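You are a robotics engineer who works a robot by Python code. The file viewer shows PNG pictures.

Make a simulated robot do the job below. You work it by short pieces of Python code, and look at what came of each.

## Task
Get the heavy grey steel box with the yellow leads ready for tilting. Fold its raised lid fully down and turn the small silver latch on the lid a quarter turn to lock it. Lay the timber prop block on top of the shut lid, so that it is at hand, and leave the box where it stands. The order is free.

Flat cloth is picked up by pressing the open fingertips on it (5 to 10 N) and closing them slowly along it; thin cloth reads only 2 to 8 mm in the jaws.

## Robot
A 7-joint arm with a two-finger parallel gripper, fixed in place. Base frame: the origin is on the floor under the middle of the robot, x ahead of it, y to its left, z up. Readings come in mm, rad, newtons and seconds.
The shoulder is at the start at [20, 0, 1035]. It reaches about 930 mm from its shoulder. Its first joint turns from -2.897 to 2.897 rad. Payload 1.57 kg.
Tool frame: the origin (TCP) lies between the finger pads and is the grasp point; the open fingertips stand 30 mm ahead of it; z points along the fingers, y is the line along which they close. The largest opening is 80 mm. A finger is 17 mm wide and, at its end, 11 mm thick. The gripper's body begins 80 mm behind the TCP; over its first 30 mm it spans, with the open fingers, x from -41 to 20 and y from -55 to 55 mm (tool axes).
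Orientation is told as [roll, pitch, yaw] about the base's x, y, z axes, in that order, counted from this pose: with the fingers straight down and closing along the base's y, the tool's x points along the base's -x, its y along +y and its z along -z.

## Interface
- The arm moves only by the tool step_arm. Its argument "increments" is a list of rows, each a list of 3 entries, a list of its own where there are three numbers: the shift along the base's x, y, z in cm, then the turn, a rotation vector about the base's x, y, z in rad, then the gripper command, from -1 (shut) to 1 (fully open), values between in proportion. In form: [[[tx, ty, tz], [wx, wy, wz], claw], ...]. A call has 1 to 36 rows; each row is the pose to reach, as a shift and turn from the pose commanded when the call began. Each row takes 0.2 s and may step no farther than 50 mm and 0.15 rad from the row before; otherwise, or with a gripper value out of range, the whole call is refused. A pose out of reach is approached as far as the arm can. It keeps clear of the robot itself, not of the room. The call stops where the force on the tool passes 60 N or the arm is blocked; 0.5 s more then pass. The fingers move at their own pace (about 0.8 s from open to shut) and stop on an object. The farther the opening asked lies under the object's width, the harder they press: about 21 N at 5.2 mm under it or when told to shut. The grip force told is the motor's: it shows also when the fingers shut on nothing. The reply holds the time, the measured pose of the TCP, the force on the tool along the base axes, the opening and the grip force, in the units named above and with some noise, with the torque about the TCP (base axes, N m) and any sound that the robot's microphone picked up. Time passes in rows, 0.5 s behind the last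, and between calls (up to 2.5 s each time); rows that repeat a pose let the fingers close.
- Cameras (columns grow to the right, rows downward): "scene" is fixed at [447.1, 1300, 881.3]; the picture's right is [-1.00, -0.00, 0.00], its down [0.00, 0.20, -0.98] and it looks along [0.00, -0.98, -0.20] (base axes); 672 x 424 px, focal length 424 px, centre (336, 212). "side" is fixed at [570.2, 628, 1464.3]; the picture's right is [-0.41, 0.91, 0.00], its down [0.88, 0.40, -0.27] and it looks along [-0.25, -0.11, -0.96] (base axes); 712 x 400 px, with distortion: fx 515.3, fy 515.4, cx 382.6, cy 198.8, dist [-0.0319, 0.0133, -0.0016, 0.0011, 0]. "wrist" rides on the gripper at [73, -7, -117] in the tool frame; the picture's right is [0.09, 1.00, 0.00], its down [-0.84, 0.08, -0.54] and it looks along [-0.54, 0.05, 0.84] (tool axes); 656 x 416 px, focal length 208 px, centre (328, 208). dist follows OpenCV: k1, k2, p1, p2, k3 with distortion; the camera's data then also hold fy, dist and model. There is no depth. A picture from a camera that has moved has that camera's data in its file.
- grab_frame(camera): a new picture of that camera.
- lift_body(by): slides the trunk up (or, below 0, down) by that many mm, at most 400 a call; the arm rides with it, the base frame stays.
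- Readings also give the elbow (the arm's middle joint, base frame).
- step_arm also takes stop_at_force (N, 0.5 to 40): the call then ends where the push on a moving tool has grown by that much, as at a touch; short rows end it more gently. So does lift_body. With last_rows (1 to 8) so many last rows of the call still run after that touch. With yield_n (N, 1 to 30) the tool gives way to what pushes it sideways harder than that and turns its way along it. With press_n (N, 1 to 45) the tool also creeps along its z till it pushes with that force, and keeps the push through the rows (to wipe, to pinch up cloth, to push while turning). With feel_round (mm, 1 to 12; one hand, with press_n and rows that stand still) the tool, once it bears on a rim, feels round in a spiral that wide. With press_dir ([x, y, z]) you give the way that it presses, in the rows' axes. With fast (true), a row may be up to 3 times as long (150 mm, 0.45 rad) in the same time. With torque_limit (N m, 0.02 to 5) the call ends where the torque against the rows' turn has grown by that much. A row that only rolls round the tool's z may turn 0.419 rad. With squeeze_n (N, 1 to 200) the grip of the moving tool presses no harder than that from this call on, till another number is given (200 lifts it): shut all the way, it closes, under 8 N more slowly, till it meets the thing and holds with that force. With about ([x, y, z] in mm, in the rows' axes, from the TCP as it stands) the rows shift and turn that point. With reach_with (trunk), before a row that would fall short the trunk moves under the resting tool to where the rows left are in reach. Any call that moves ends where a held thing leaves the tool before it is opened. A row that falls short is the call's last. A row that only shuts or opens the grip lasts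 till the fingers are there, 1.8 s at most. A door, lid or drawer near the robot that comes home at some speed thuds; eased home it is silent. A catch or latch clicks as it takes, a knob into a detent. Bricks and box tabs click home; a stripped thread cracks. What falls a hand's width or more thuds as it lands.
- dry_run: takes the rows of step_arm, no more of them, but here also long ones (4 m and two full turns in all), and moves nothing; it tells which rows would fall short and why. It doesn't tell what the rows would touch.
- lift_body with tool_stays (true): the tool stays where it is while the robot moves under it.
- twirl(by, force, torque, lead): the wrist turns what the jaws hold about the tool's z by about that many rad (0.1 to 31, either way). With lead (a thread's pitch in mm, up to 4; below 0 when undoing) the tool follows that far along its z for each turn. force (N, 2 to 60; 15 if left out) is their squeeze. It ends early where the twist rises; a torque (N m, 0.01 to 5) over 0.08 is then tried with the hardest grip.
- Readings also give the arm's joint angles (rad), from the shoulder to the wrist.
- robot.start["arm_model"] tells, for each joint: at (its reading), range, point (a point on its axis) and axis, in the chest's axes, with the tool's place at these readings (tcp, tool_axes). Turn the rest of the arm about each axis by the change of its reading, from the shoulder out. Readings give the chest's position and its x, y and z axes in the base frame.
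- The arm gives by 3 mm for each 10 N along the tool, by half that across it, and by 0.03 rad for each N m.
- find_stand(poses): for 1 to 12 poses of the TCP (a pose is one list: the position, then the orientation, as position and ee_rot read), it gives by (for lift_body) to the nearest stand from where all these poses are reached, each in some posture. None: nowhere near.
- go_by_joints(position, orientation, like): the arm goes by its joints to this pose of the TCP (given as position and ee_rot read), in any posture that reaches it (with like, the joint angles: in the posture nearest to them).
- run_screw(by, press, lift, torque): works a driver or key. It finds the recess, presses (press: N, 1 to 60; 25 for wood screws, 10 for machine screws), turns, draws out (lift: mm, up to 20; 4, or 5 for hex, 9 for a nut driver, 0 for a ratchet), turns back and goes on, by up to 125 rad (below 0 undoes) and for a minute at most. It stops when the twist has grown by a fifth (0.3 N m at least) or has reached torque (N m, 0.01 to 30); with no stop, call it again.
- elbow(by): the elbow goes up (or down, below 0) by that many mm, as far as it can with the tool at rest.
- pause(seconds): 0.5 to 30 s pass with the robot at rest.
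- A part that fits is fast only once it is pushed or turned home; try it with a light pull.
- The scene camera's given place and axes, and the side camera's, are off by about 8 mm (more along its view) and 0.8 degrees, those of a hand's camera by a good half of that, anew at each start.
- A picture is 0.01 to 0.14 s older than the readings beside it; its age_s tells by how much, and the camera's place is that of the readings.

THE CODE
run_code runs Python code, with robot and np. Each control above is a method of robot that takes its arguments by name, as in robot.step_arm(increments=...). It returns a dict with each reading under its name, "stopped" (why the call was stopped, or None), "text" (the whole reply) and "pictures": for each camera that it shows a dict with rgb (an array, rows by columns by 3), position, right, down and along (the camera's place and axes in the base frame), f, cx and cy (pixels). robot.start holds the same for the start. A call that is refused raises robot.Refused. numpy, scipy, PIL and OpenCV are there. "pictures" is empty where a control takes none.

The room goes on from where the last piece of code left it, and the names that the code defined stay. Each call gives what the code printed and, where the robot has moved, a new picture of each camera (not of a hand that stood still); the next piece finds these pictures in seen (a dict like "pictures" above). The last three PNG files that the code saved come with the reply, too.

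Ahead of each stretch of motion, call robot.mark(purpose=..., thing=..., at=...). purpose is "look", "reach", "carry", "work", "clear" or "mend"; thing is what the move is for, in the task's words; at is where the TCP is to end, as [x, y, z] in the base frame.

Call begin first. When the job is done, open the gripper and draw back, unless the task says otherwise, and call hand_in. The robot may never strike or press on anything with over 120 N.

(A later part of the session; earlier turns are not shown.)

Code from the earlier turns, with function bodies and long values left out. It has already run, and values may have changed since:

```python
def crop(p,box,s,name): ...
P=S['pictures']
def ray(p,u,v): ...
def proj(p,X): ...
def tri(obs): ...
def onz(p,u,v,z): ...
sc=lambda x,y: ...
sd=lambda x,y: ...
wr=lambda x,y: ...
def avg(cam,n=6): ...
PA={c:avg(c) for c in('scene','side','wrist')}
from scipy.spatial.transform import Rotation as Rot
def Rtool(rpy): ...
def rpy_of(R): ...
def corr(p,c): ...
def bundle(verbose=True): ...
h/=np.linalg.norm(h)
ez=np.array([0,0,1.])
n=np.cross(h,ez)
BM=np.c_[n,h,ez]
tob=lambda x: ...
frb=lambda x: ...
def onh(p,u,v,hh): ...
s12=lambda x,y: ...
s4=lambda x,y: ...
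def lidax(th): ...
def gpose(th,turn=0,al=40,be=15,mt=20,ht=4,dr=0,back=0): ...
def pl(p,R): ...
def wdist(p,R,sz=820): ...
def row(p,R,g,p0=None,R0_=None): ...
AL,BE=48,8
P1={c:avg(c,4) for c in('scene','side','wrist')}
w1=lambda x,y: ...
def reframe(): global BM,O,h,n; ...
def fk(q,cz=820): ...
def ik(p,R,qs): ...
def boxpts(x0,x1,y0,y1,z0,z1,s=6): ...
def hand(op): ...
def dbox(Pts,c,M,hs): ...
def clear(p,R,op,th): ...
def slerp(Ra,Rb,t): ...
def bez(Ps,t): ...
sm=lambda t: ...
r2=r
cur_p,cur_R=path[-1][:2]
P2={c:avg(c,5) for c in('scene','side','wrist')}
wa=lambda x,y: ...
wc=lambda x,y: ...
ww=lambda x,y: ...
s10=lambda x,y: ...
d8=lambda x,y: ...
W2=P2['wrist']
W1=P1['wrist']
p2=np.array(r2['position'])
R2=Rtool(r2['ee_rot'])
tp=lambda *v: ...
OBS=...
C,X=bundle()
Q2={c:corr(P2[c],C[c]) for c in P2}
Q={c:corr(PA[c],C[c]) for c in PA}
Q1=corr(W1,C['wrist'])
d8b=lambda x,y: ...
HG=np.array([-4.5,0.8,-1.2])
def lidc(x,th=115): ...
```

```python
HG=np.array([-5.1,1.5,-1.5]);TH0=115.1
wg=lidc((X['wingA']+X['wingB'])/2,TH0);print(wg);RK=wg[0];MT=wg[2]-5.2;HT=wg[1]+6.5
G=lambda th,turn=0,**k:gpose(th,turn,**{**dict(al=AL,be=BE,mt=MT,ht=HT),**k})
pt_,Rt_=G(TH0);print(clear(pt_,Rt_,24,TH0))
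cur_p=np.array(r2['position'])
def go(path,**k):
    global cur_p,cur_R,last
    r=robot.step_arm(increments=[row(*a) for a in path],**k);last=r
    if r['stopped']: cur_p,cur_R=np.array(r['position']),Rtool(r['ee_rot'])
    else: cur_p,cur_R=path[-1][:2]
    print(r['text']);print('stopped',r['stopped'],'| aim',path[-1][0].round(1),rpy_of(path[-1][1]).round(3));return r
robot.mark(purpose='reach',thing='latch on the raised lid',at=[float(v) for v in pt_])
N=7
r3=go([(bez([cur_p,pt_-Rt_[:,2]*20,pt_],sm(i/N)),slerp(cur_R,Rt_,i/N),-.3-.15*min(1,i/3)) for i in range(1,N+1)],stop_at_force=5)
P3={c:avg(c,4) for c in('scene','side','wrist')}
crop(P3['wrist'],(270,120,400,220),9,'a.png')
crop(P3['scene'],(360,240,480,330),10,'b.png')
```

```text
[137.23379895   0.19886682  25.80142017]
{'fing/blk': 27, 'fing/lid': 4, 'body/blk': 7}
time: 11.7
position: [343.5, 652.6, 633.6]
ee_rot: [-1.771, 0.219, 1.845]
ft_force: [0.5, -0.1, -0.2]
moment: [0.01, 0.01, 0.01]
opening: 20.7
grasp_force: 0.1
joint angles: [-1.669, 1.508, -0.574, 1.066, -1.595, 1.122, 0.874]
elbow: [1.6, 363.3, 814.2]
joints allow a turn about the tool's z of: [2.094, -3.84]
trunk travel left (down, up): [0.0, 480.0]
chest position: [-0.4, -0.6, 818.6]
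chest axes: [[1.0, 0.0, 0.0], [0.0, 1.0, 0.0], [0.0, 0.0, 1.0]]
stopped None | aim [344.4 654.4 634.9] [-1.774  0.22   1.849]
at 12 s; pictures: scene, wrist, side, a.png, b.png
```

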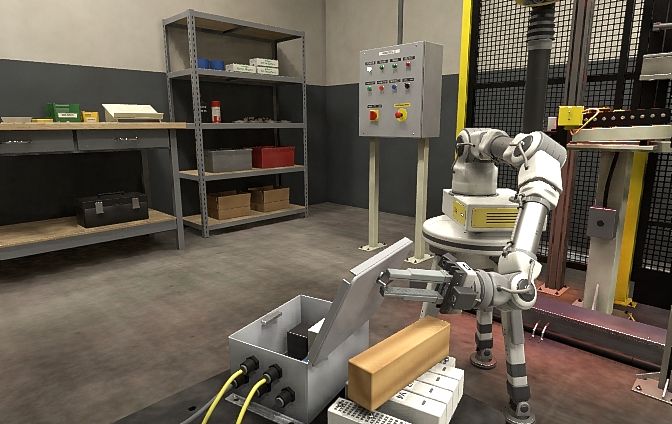

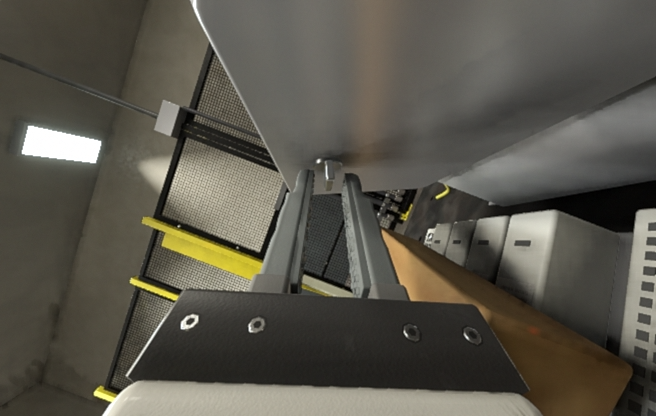

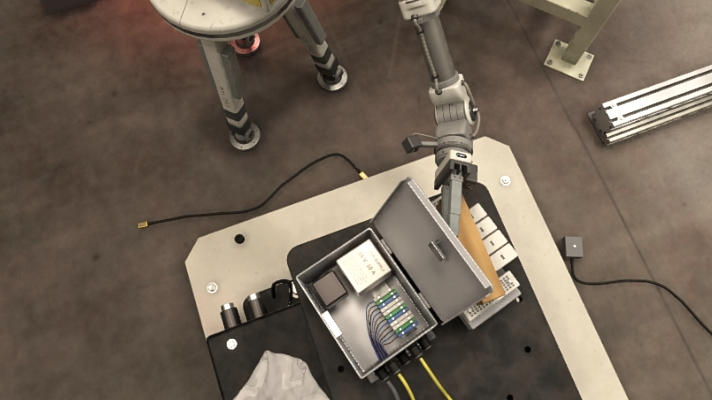

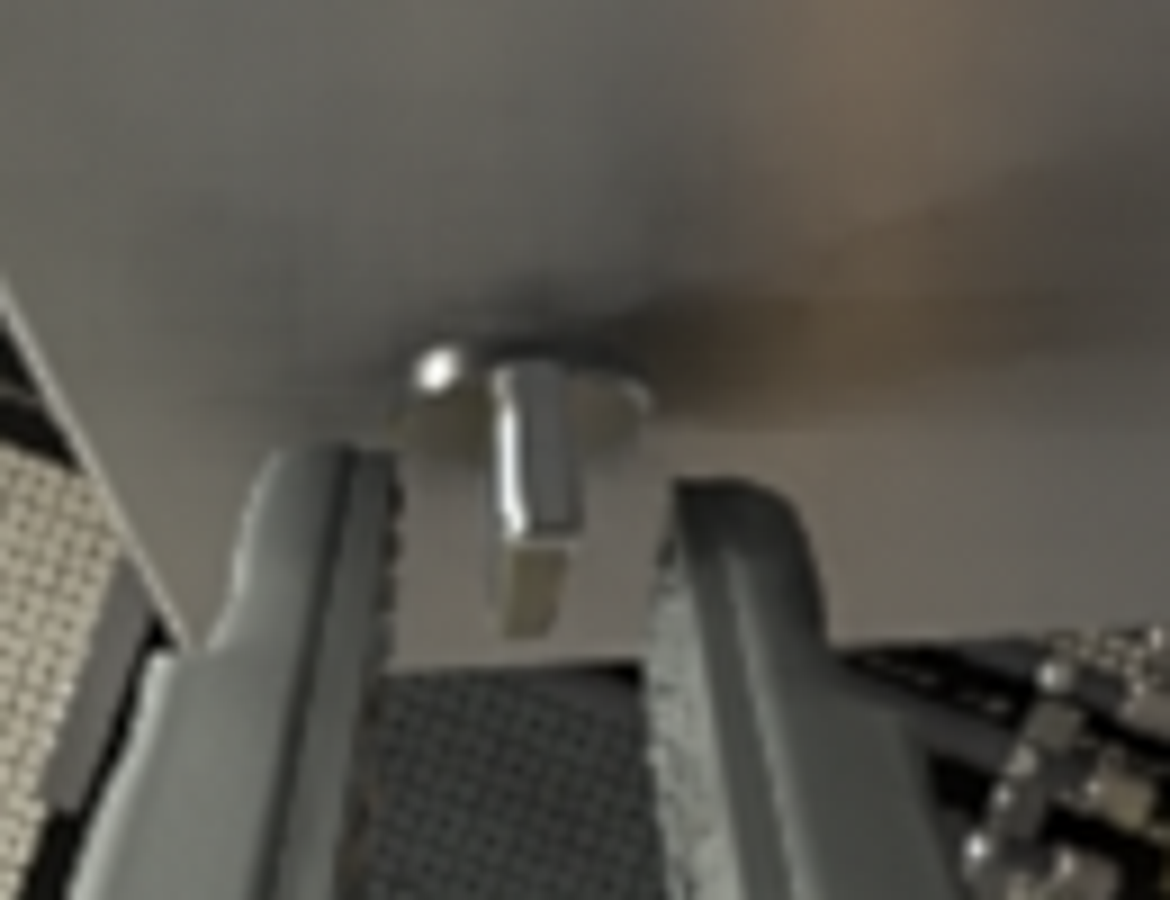

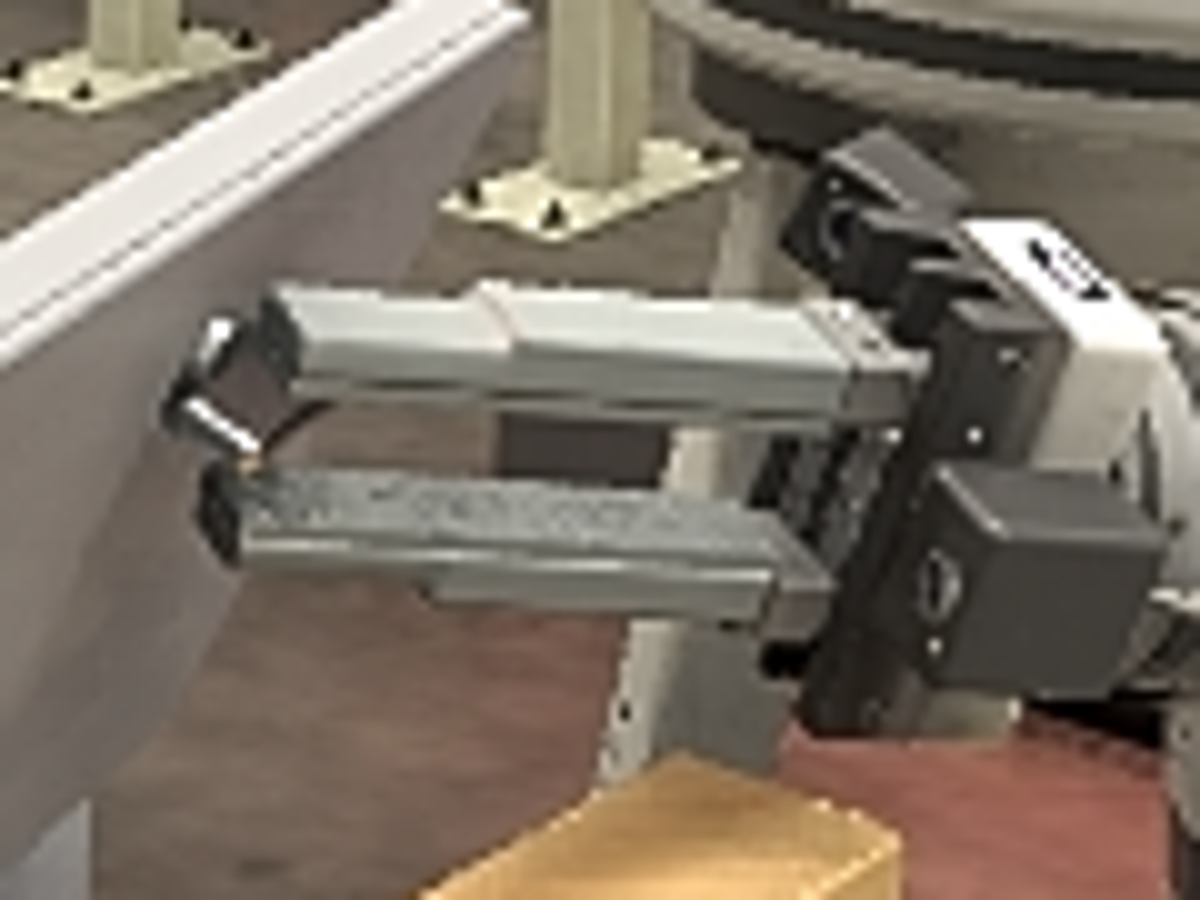

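```python
u,m=lidax(TH0)
cur_p=np.array(r3['position']);cur_R=Rtool(r3['ee_rot'])
pe=cur_p-m*2.8+u*.2
r4=go([(cur_p+(pe-cur_p)*.6,cur_R,-.6),(pe,cur_R,-1),(pe,cur_R,-1)])
P4={c:avg(c,3) for c in('scene','wrist')}
crop(P4['wrist'],(270,120,400,220),9,'a.png')
crop(P4['scene'],(360,240,480,330),10,'b.png')
print(lidc(np.array(r4['position'])+Rtool(r4['ee_rot'])[:,2]*30,TH0))
```

```text
time: 12.4
position: [346.5, 652.5, 635.5]
ee_rot: [-1.774, 0.222, 1.848]
ft_force: [1.2, 1.5, -0.6]
moment: [-0.11, -0.19, 0.02]
opening: 7.0
grasp_force: 21.0
joint angles: [-1.667, 1.506, -0.579, 1.072, -1.599, 1.121, 0.876]
elbow: [5.1, 362.2, 814.1]
joints allow a turn about the tool's z of: [2.094, -3.84]
trunk travel left (down, up): [0.0, 480.0]
chest position: [-0.4, -0.6, 818.5]
chest axes: [[1.0, 0.0, 0.0], [0.0, 1.0, -0.0001], [0.0, 0.0001, 1.0]]
stopped None | aim [345.6 651.3 635. ] [-1.771  0.219  1.845]
[136.56764019   6.12023821  17.76596986]
at 12 s; pictures: scene, wrist, side, a.png, b.png
```

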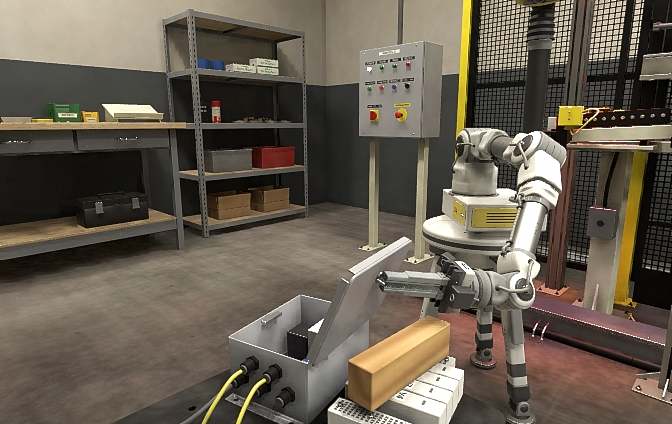

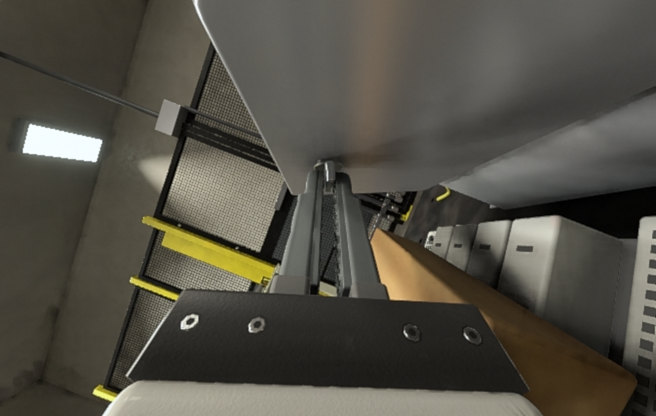

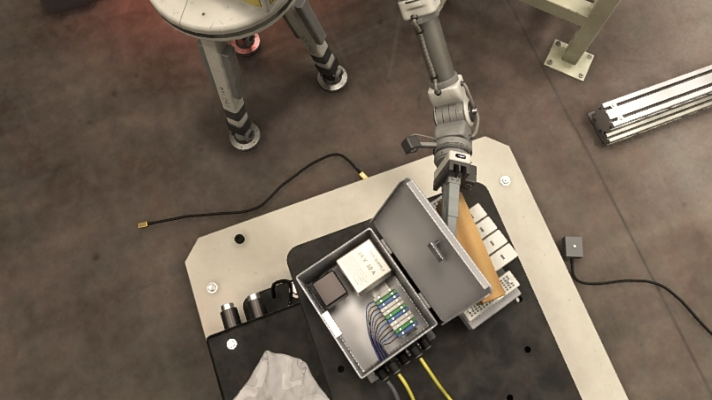

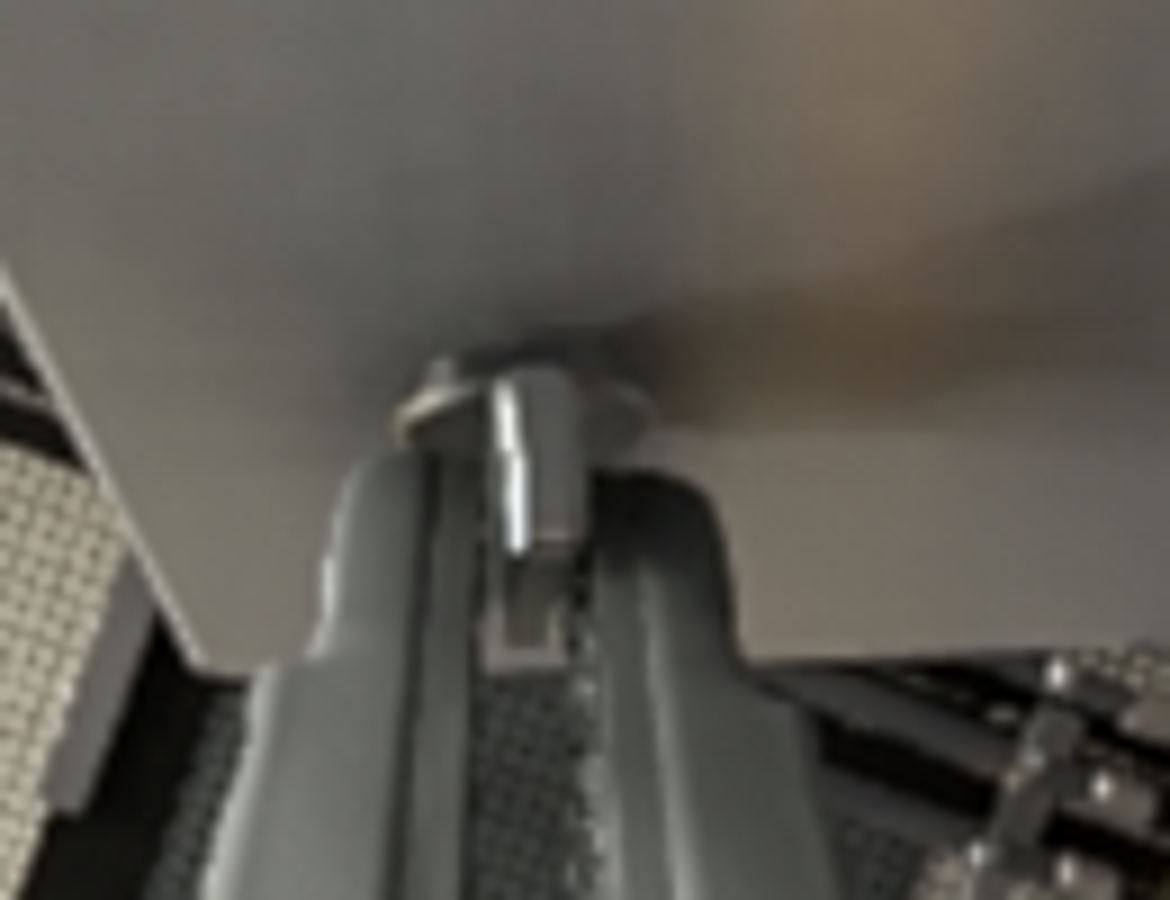

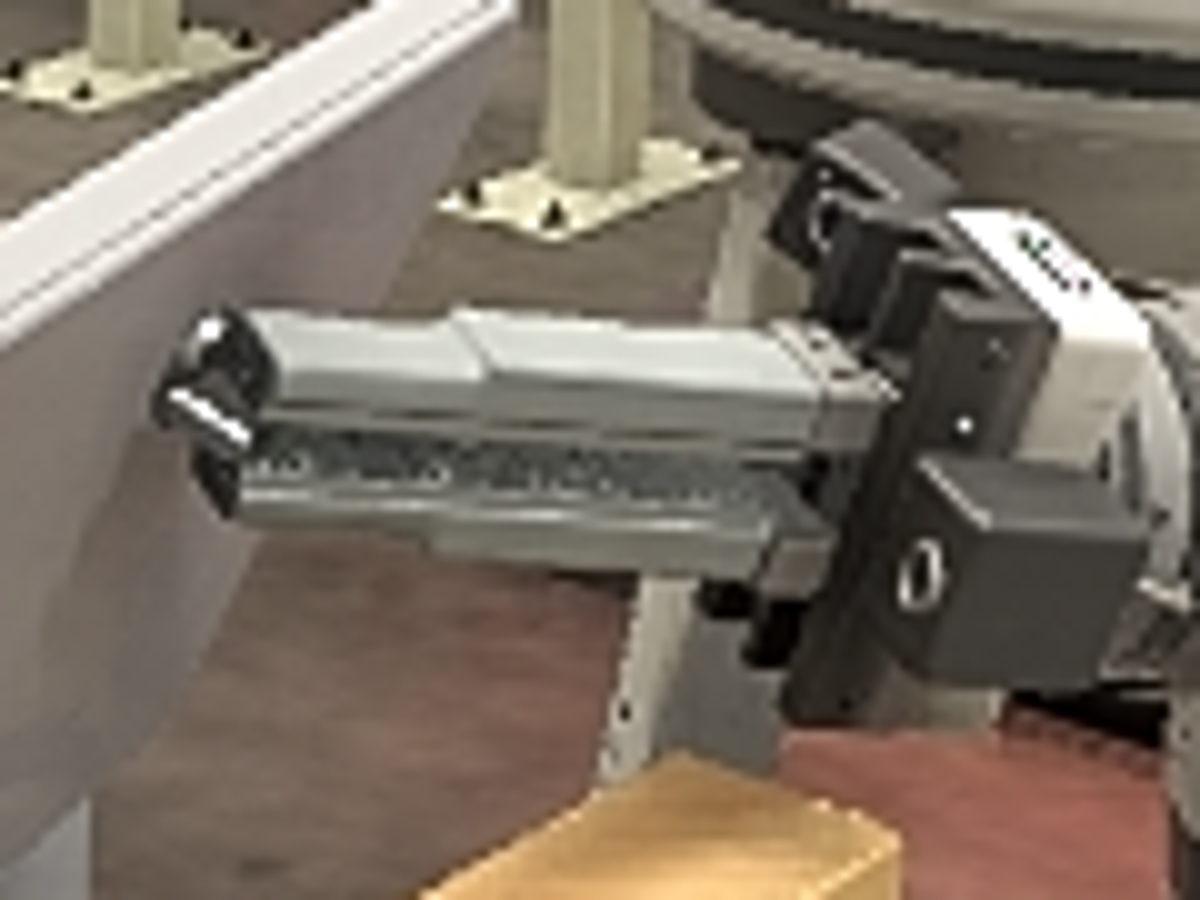

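```python
TH=114.
def swing(p,R,d,hg=None):
    c=frb(HG if hg is None else hg);T=Rot.from_rotvec(h*np.radians(d)).as_matrix()
    return c+T@(p-c),T@R
cur_p=np.array(r4['position']);cur_R=Rtool(r4['ee_rot'])
print(tob(swing(cur_p,cur_R,114)[0]))
assert tob(swing(cur_p,cur_R,114)[0])[0]>100
robot.mark(purpose='work',thing='lid of the steel box',at=[float(v) for v in swing(cur_p,cur_R,114)[0]])
N=13
r5=go([(*swing(cur_p,cur_R,48*sm(i/N)),-1) for i in range(1,N+1)]);TH-=48
def rep(r,th):
    u,m=lidax(th);F=np.array(r['ft_force']);M=np.array(r['moment'])
    print('F u,h,m',np.round([F@u,F@h,F@m],1),'M',np.round([M@u,M@h,M@m],2),'tip',lidc(np.array(r['position'])+Rtool(r['ee_rot'])[:,2]*30,th).round(1))
rep(r5,TH)
crop(r5['pictures']['wrist'],(270,120,400,220),9,'a.png')
```

```text
[133.51368072 -14.66585458  38.82212371]
time: 15.3
position: [445.7, 593.2, 667.9]
ee_rot: [-1.196, -0.388, 1.797]
ft_force: [3.9, 0.9, -0.8]
moment: [-0.14, -0.32, 0.04]
opening: 6.7
grasp_force: 21.4
joint angles: [-1.477, 1.073, -0.508, 1.45, -1.787, 0.527, 1.475]
elbow: [69.0, 329.8, 963.4]
joints allow a turn about the tool's z of: [1.571, -4.538]
trunk travel left (down, up): [0.0, 480.0]
chest position: [-0.3, -0.6, 818.6]
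chest axes: [[1.0, 0.0, -0.0002], [0.0, 1.0, 0.0], [0.0002, 0.0, 1.0]]
stopped None | aim [443.4 594.8 668.3] [-1.19  -0.39   1.795]
F u,h,m [ 0.4  2.8 -3. ] M [ 0.05 -0.35 -0.02] tip [137.1   6.   17.7]
Traceback (most recent call last):
  File "code17", line 16, in <module>
    crop(r5['pictures']['wrist'],(270,120,400,220),9,'a.png')
         ~~~~~~~~~~~~~~^^^^^^^^^
KeyError: 'wrist'
at 15 s; pictures: scene, wrist, side
```

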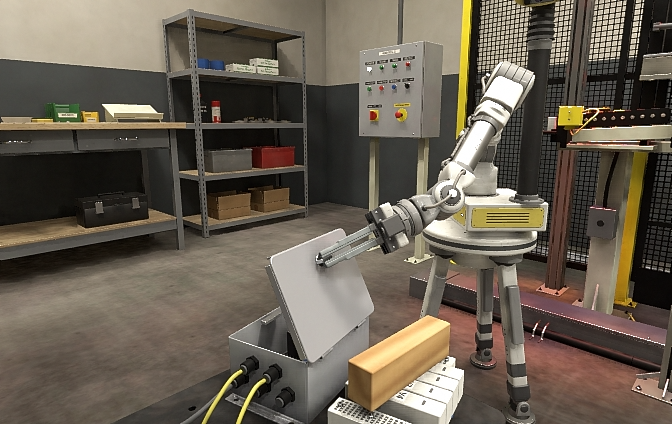

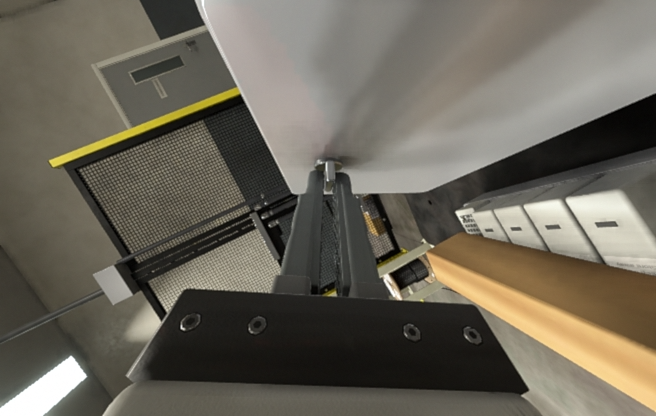

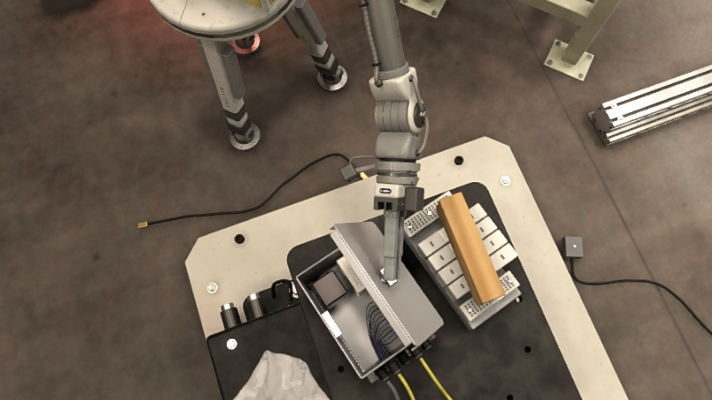

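```python
N=16
path=[(*swing(cur_p,cur_R,58*sm(i/N)),-1) for i in range(1,N+1)]
t=robot.dry_run(increments=[row(*a) for a in path])['text'];print(t)
assert t.startswith('every')
r6=go(path);TH-=58;rep(r6,TH)
P6={c:avg(c,3) for c in('scene','wrist')}
crop(P6['wrist'],(270,120,400,220),9,'a.png');crop(P6['scene'],(200,240,400,400),6,'b.png')
```

```text
every row is in reach
time: 18.8
position: [539.8, 536.6, 581.7]
ee_rot: [-0.043, -0.834, 1.059]
ft_force: [4.7, 1.4, -4.9]
moment: [-0.21, -0.2, 0.0]
opening: 6.6
grasp_force: 21.4
joint angles: [-0.475, 1.122, 0.45, 1.342, -2.499, 0.079, 1.955]
elbow: [313.1, 166.9, 947.0]
joints allow a turn about the tool's z of: [2.618, -5.236]
trunk travel left (down, up): [0.0, 480.0]
chest position: [1.0, 0.5, 819.4]
chest axes: [[1.0, 0.0, -0.0004], [0.0, 1.0, -0.0004], [0.0004, 0.0004, 1.0]]
stopped None | aim [539.7 537.4 584.5] [-0.031 -0.837  1.058]
F u,h,m [ 2.6  3.6 -5.3] M [-0.08 -0.28  0.01] tip [136.6   5.4  17.4]
at 19 s; pictures: scene, wrist, side, a.png, b.png
```

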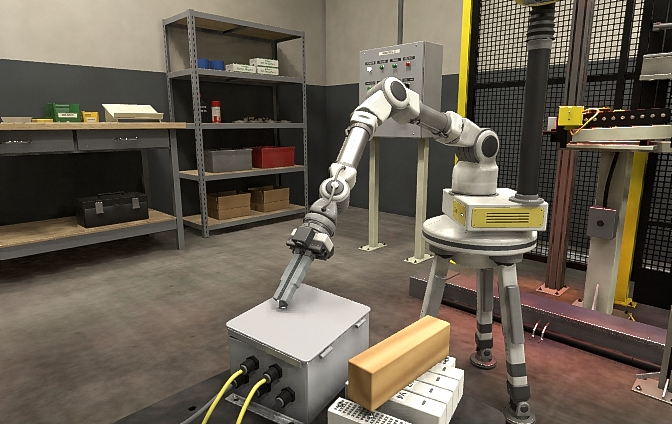

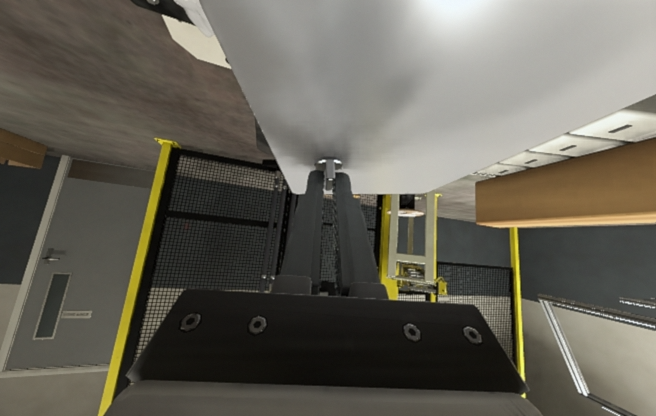

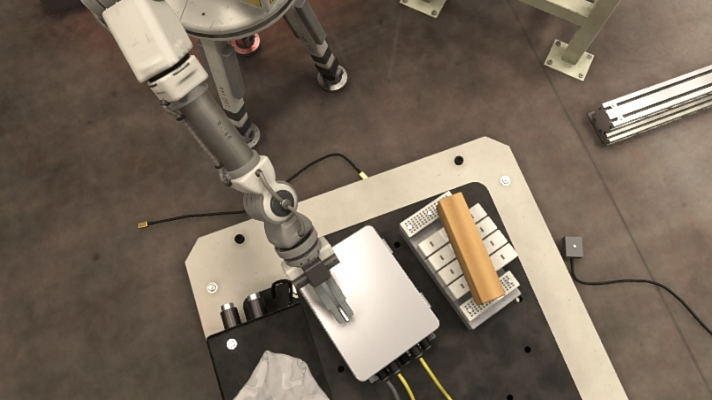

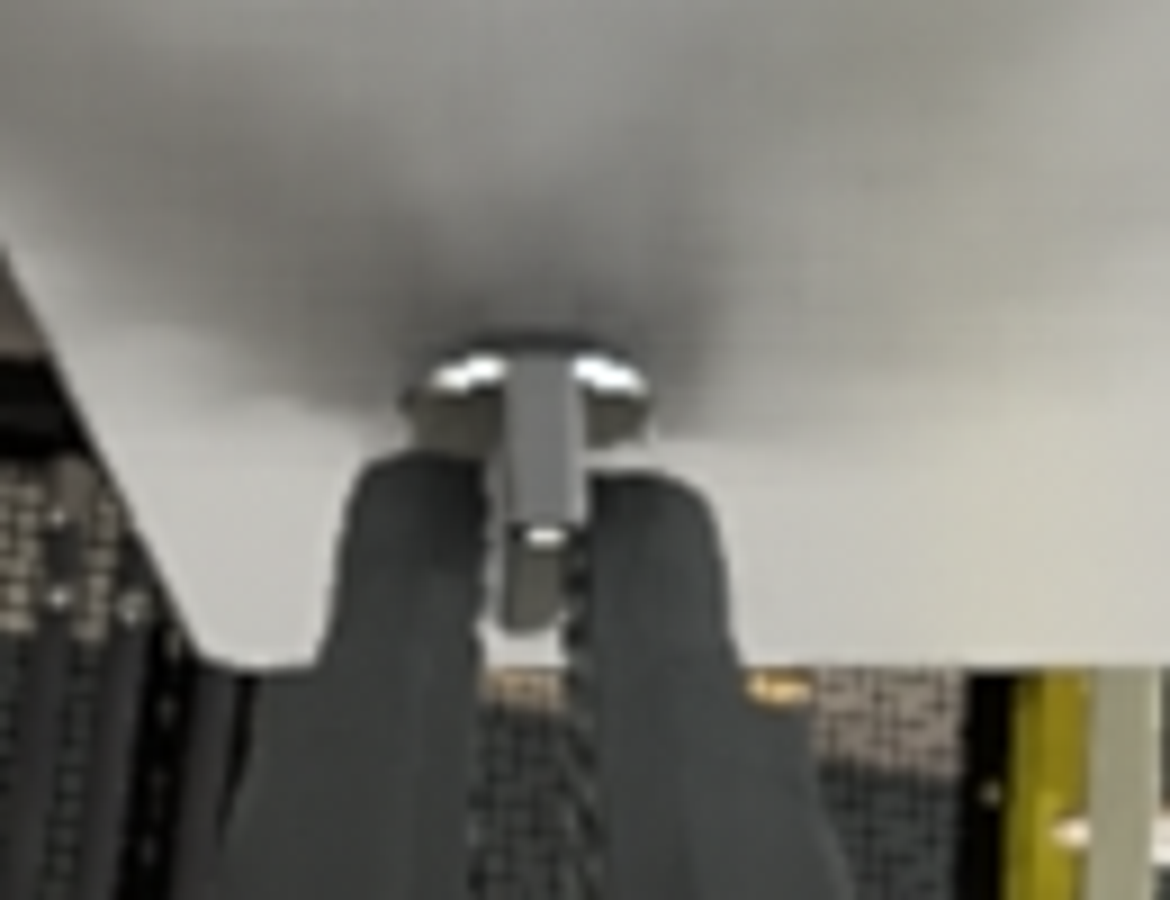

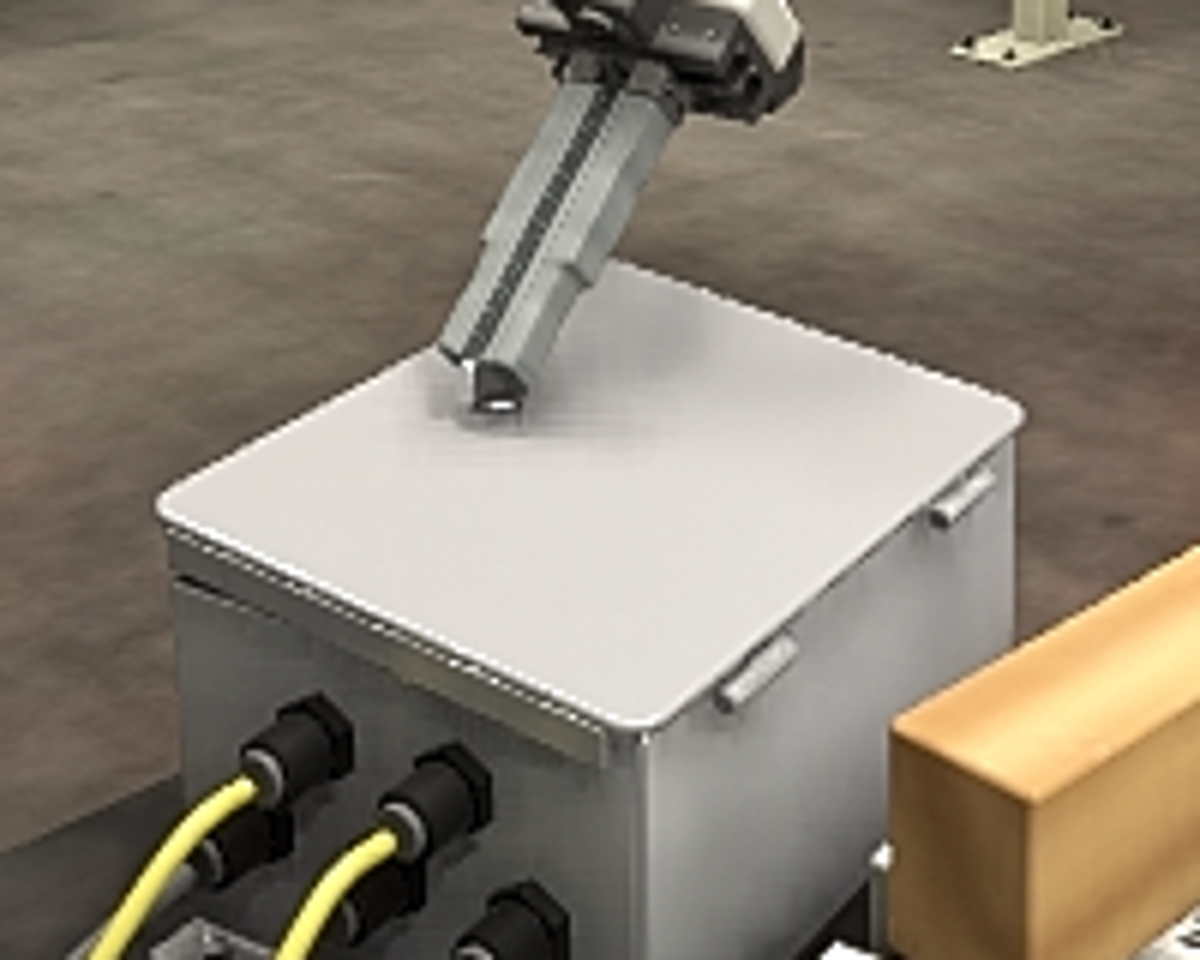

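```python
angs=[1,2.5,4,5.2,6.2,7,7.6,8.2,8.8,9.4,10,10.5]
r7=go([(*swing(cur_p,cur_R,a),-1) for a in angs],stop_at_force=9);rep(r7,0)
P7={c:avg(c,4) for c in('scene','wrist','side')}
crop(P7['wrist'],(270,120,400,220),9,'a.png');crop(P7['scene'],(200,240,400,400),6,'b.png');crop(P7['side'],(280,180,530,400),5,'c.png')
```

```text
time: 21.8
position: [546.6, 533.4, 566.6]
ee_rot: [0.208, -0.832, 0.875]
ft_force: [-2.9, -1.2, 1.1]
moment: [-0.1, -0.18, -0.05]
opening: 7.3
grasp_force: 21.3
joint angles: [-0.368, 1.213, 0.569, 1.279, -2.489, -0.028, 1.92]
elbow: [339.5, 142.4, 920.7]
joints allow a turn about the tool's z of: [1.571, -5.236]
trunk travel left (down, up): [0.0, 480.0]
chest position: [0.7, 0.3, 819.3]
chest axes: [[1.0, 0.0, 0.0002], [0.0, 1.0, 0.0001], [-0.0002, -0.0001, 1.0]]
stopped in row 12: the force on the tool changed by as much as was asked; the commanded pose now lies on the row's line, as far along as the tool got
stopped stopped in row 12: the force on the tool changed by as much as was asked; the commanded pose now lies on the row's line, as far along as the tool got | aim [547.1 533.  559.5] [ 0.241 -0.823  0.857]
F u,h,m [-1.9 -2.5  1.1] M [ 0.01 -0.21 -0.05] tip [137.    6.3  21.6]
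at 22 s; pictures: scene, wrist, side, a.png, b.png, c.png
```

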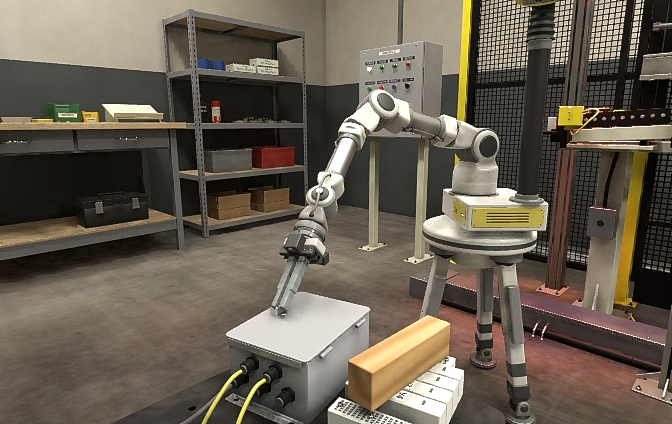

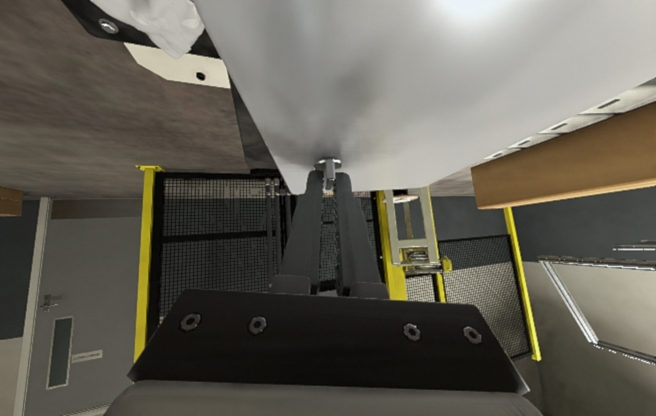

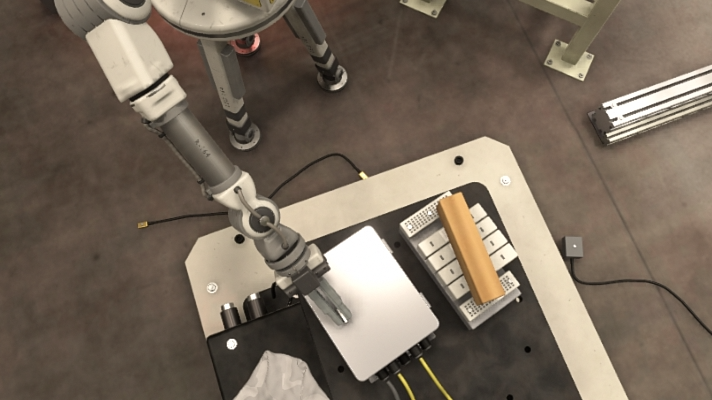

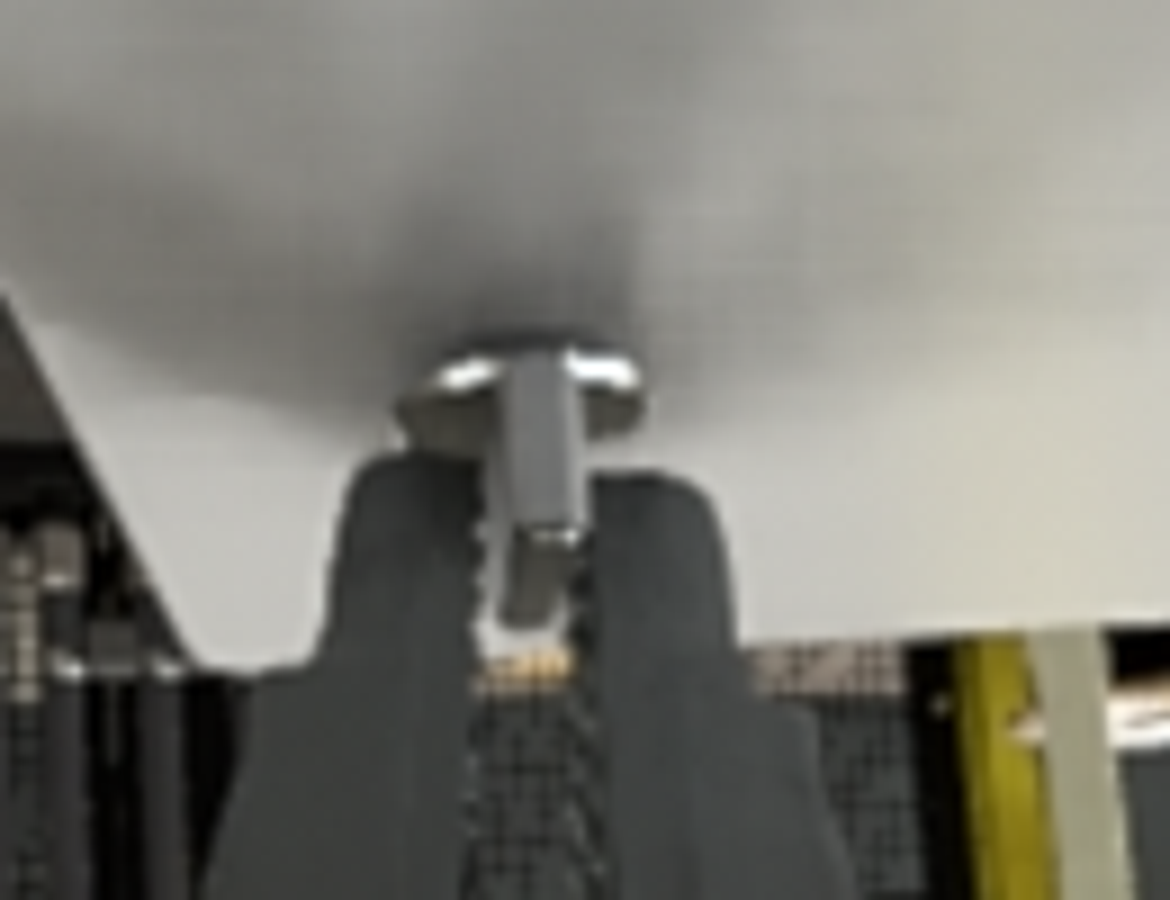

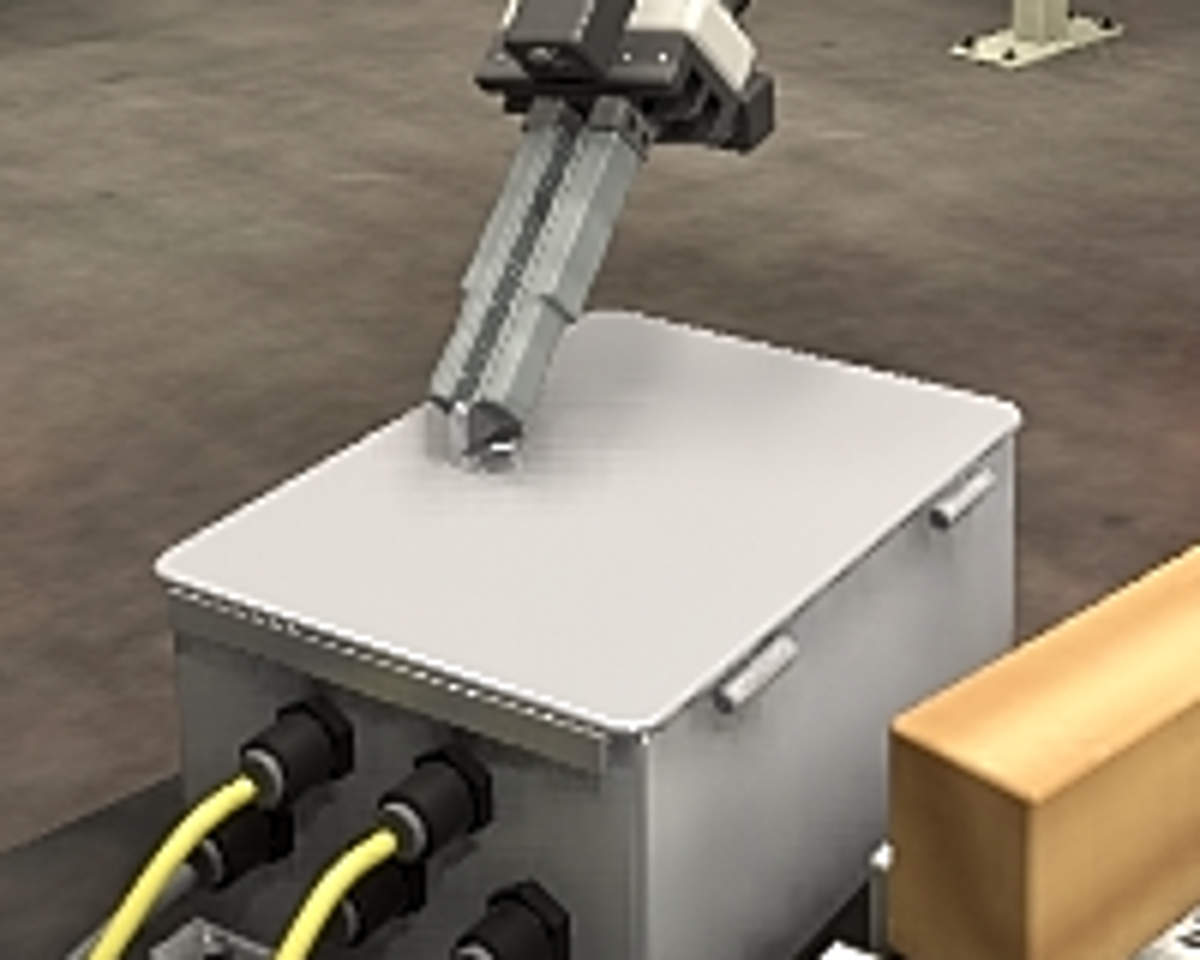

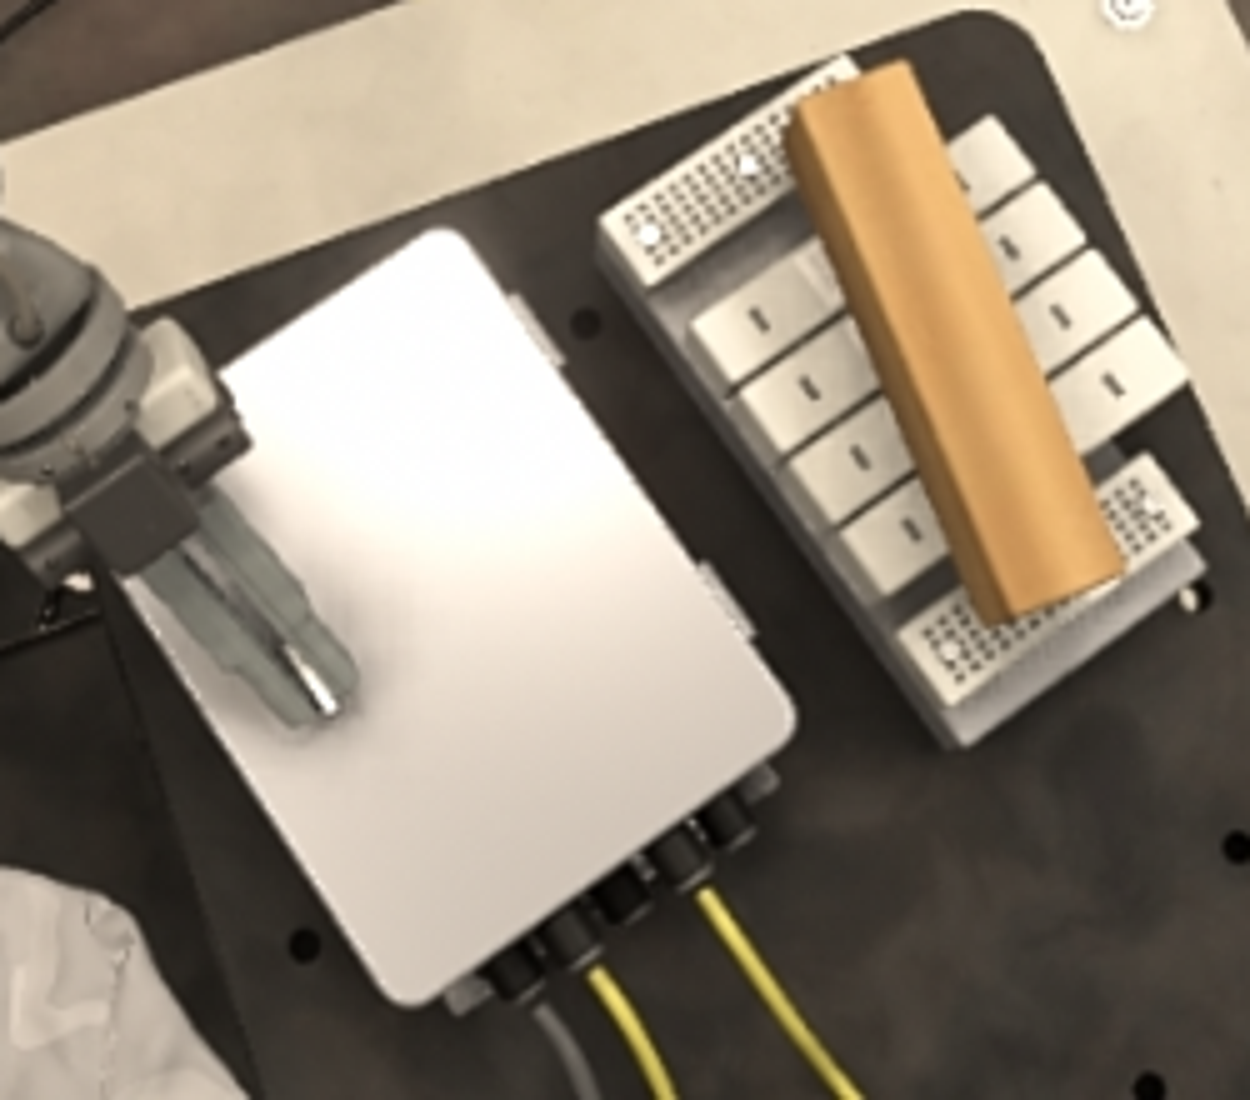

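```python
Q7={c:corr(P7[c],C[c]) for c in P7}
s6=lambda x,y:(200+x/6,240+y/6)
for a,b in[((172,630),(602,774)),((168,583),(603,731))]:
    A_,B_=onh(Q7['scene'],*s6(*a),112),onh(Q7['scene'],*s6(*b),112);d=A_-B_;print(A_.round(1),B_.round(1),np.degrees(np.arctan2(d[2],d[0])))
print(onh(Q7['scene'],*s6(174,582),106.5),onh(Q7['scene'],*s6(648,739.5),106.5))
w9=lambda x,y:(270+x/9,120+y/9)
A_,B_=onh(Q7['wrist'],*w9(260,675),111),onh(Q7['wrist'],*w9(1160,629),111);d=A_-B_;print(A_.round(1),B_.round(1),np.degrees(np.arctan2(d[2],d[0])))
print('wing',onh(Q7['wrist'],*w9(545,535),-13.3).round(1),onh(Q7['wrist'],*w9(526,630),16.7).round(1),onh(Q7['wrist'],*w9(536,350),-13.3).round(1))
p7=np.array(r7['position']);R7=Rtool(r7['ee_rot'])
print('corner',tob(p7+R7@[8.5,0,30]).round(1),(BM.T@R7).round(3))
d5=lambda x,y:(280+x/5,180+y/5)
print('side wing',tob(onz(Q7['side'],*d5(283,648),555)).round(1),tob(onz(Q7['side'],*d5(331,714),555)).round(1))
for xy in[(797,101),(907,58),(1128,572),(1013,620)]: print(onz(Q7['side'],*d5(*xy),563).round(1))
def tpose(turn,al,be,K,cz):
    R=gpose(0,turn,al,be)[1]
    return np.array([K[0],K[1],cz])-R@np.array([8.5,0,30])+Rot.from_rotvec(ez*np.radians(turn)).apply(-h*8.5*max(0,(48-al)/48)-n*5*np.sin(np.radians(be))),R
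K=frb([132,1.5,0])
for al,be in[(20,12),(20,14),(25,14),(30,15),(30,17),(35,17),(25,16)]:
    p,R=tpose(-95,al,be,K,541)
    rows=[row(*tpose(-95*t,48+(al-48)*t,9+(be-9)*t,K,541),-1) for t in np.linspace(0,1,20)]
    print(al,be,round(wdist(p,R)),robot.dry_run(increments=rows)['text'])
```

```text
[160.1 112.  -11. ] [  9.9 112.   -9.6] -0.5310767639632791
[160.5 112.    3.4] [  9.2 112.    2.6] 0.2914180767164663
[163.86242801 106.5          0.31645867] [ -0.84007965 106.5          0.43151691]
[159.3 111.    7.1] [ 29.1 111.    7.8] -0.31348665929603364
wing [128.2 -13.3  24.1] [128.   16.7  24.4] [127.9 -13.3   9.6]
corner [131.    2.2  13.8] [[-0.106 -0.99  -0.09 ]
 [-0.665  0.004  0.747]
 [-0.739  0.139 -0.659]]
side wing [133.4 -13.1  28.2] [132.1  15.1  28.2]
[292.5 621.5 563. ]
[260.8 651.8 563. ]
[401.7 792.1 563. ]
[433.4 761.7 563. ]
20 12 708 would fall short: row 10, 11, 12, 13, 14, 15, 16, 17, 18, 19, 20 (row 10: joint 7 at its end (1 is at the shoulder); short by 1.0 mm and 0.052 rad; another posture of the arm reaches the last pose; with reach_with the robot looks for a place from which the rows are in reach)
20 14 700 would fall short: row 11, 12, 13, 14, 15, 16, 17, 18, 19, 20 (row 11: joint 7 at its end (1 is at the shoulder); short by 1.0 mm and 0.122 rad; another posture of the arm reaches the last pose; with reach_with the robot looks for a place from which the rows are in reach)
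25 14 702 every row is in reach
30 15 701 every row is in reach
30 17 694 every row is in reach
35 17 699 every row is in reach
25 16 694 every row is in reach
at 22 s; pictures: scene, wrist, side
```

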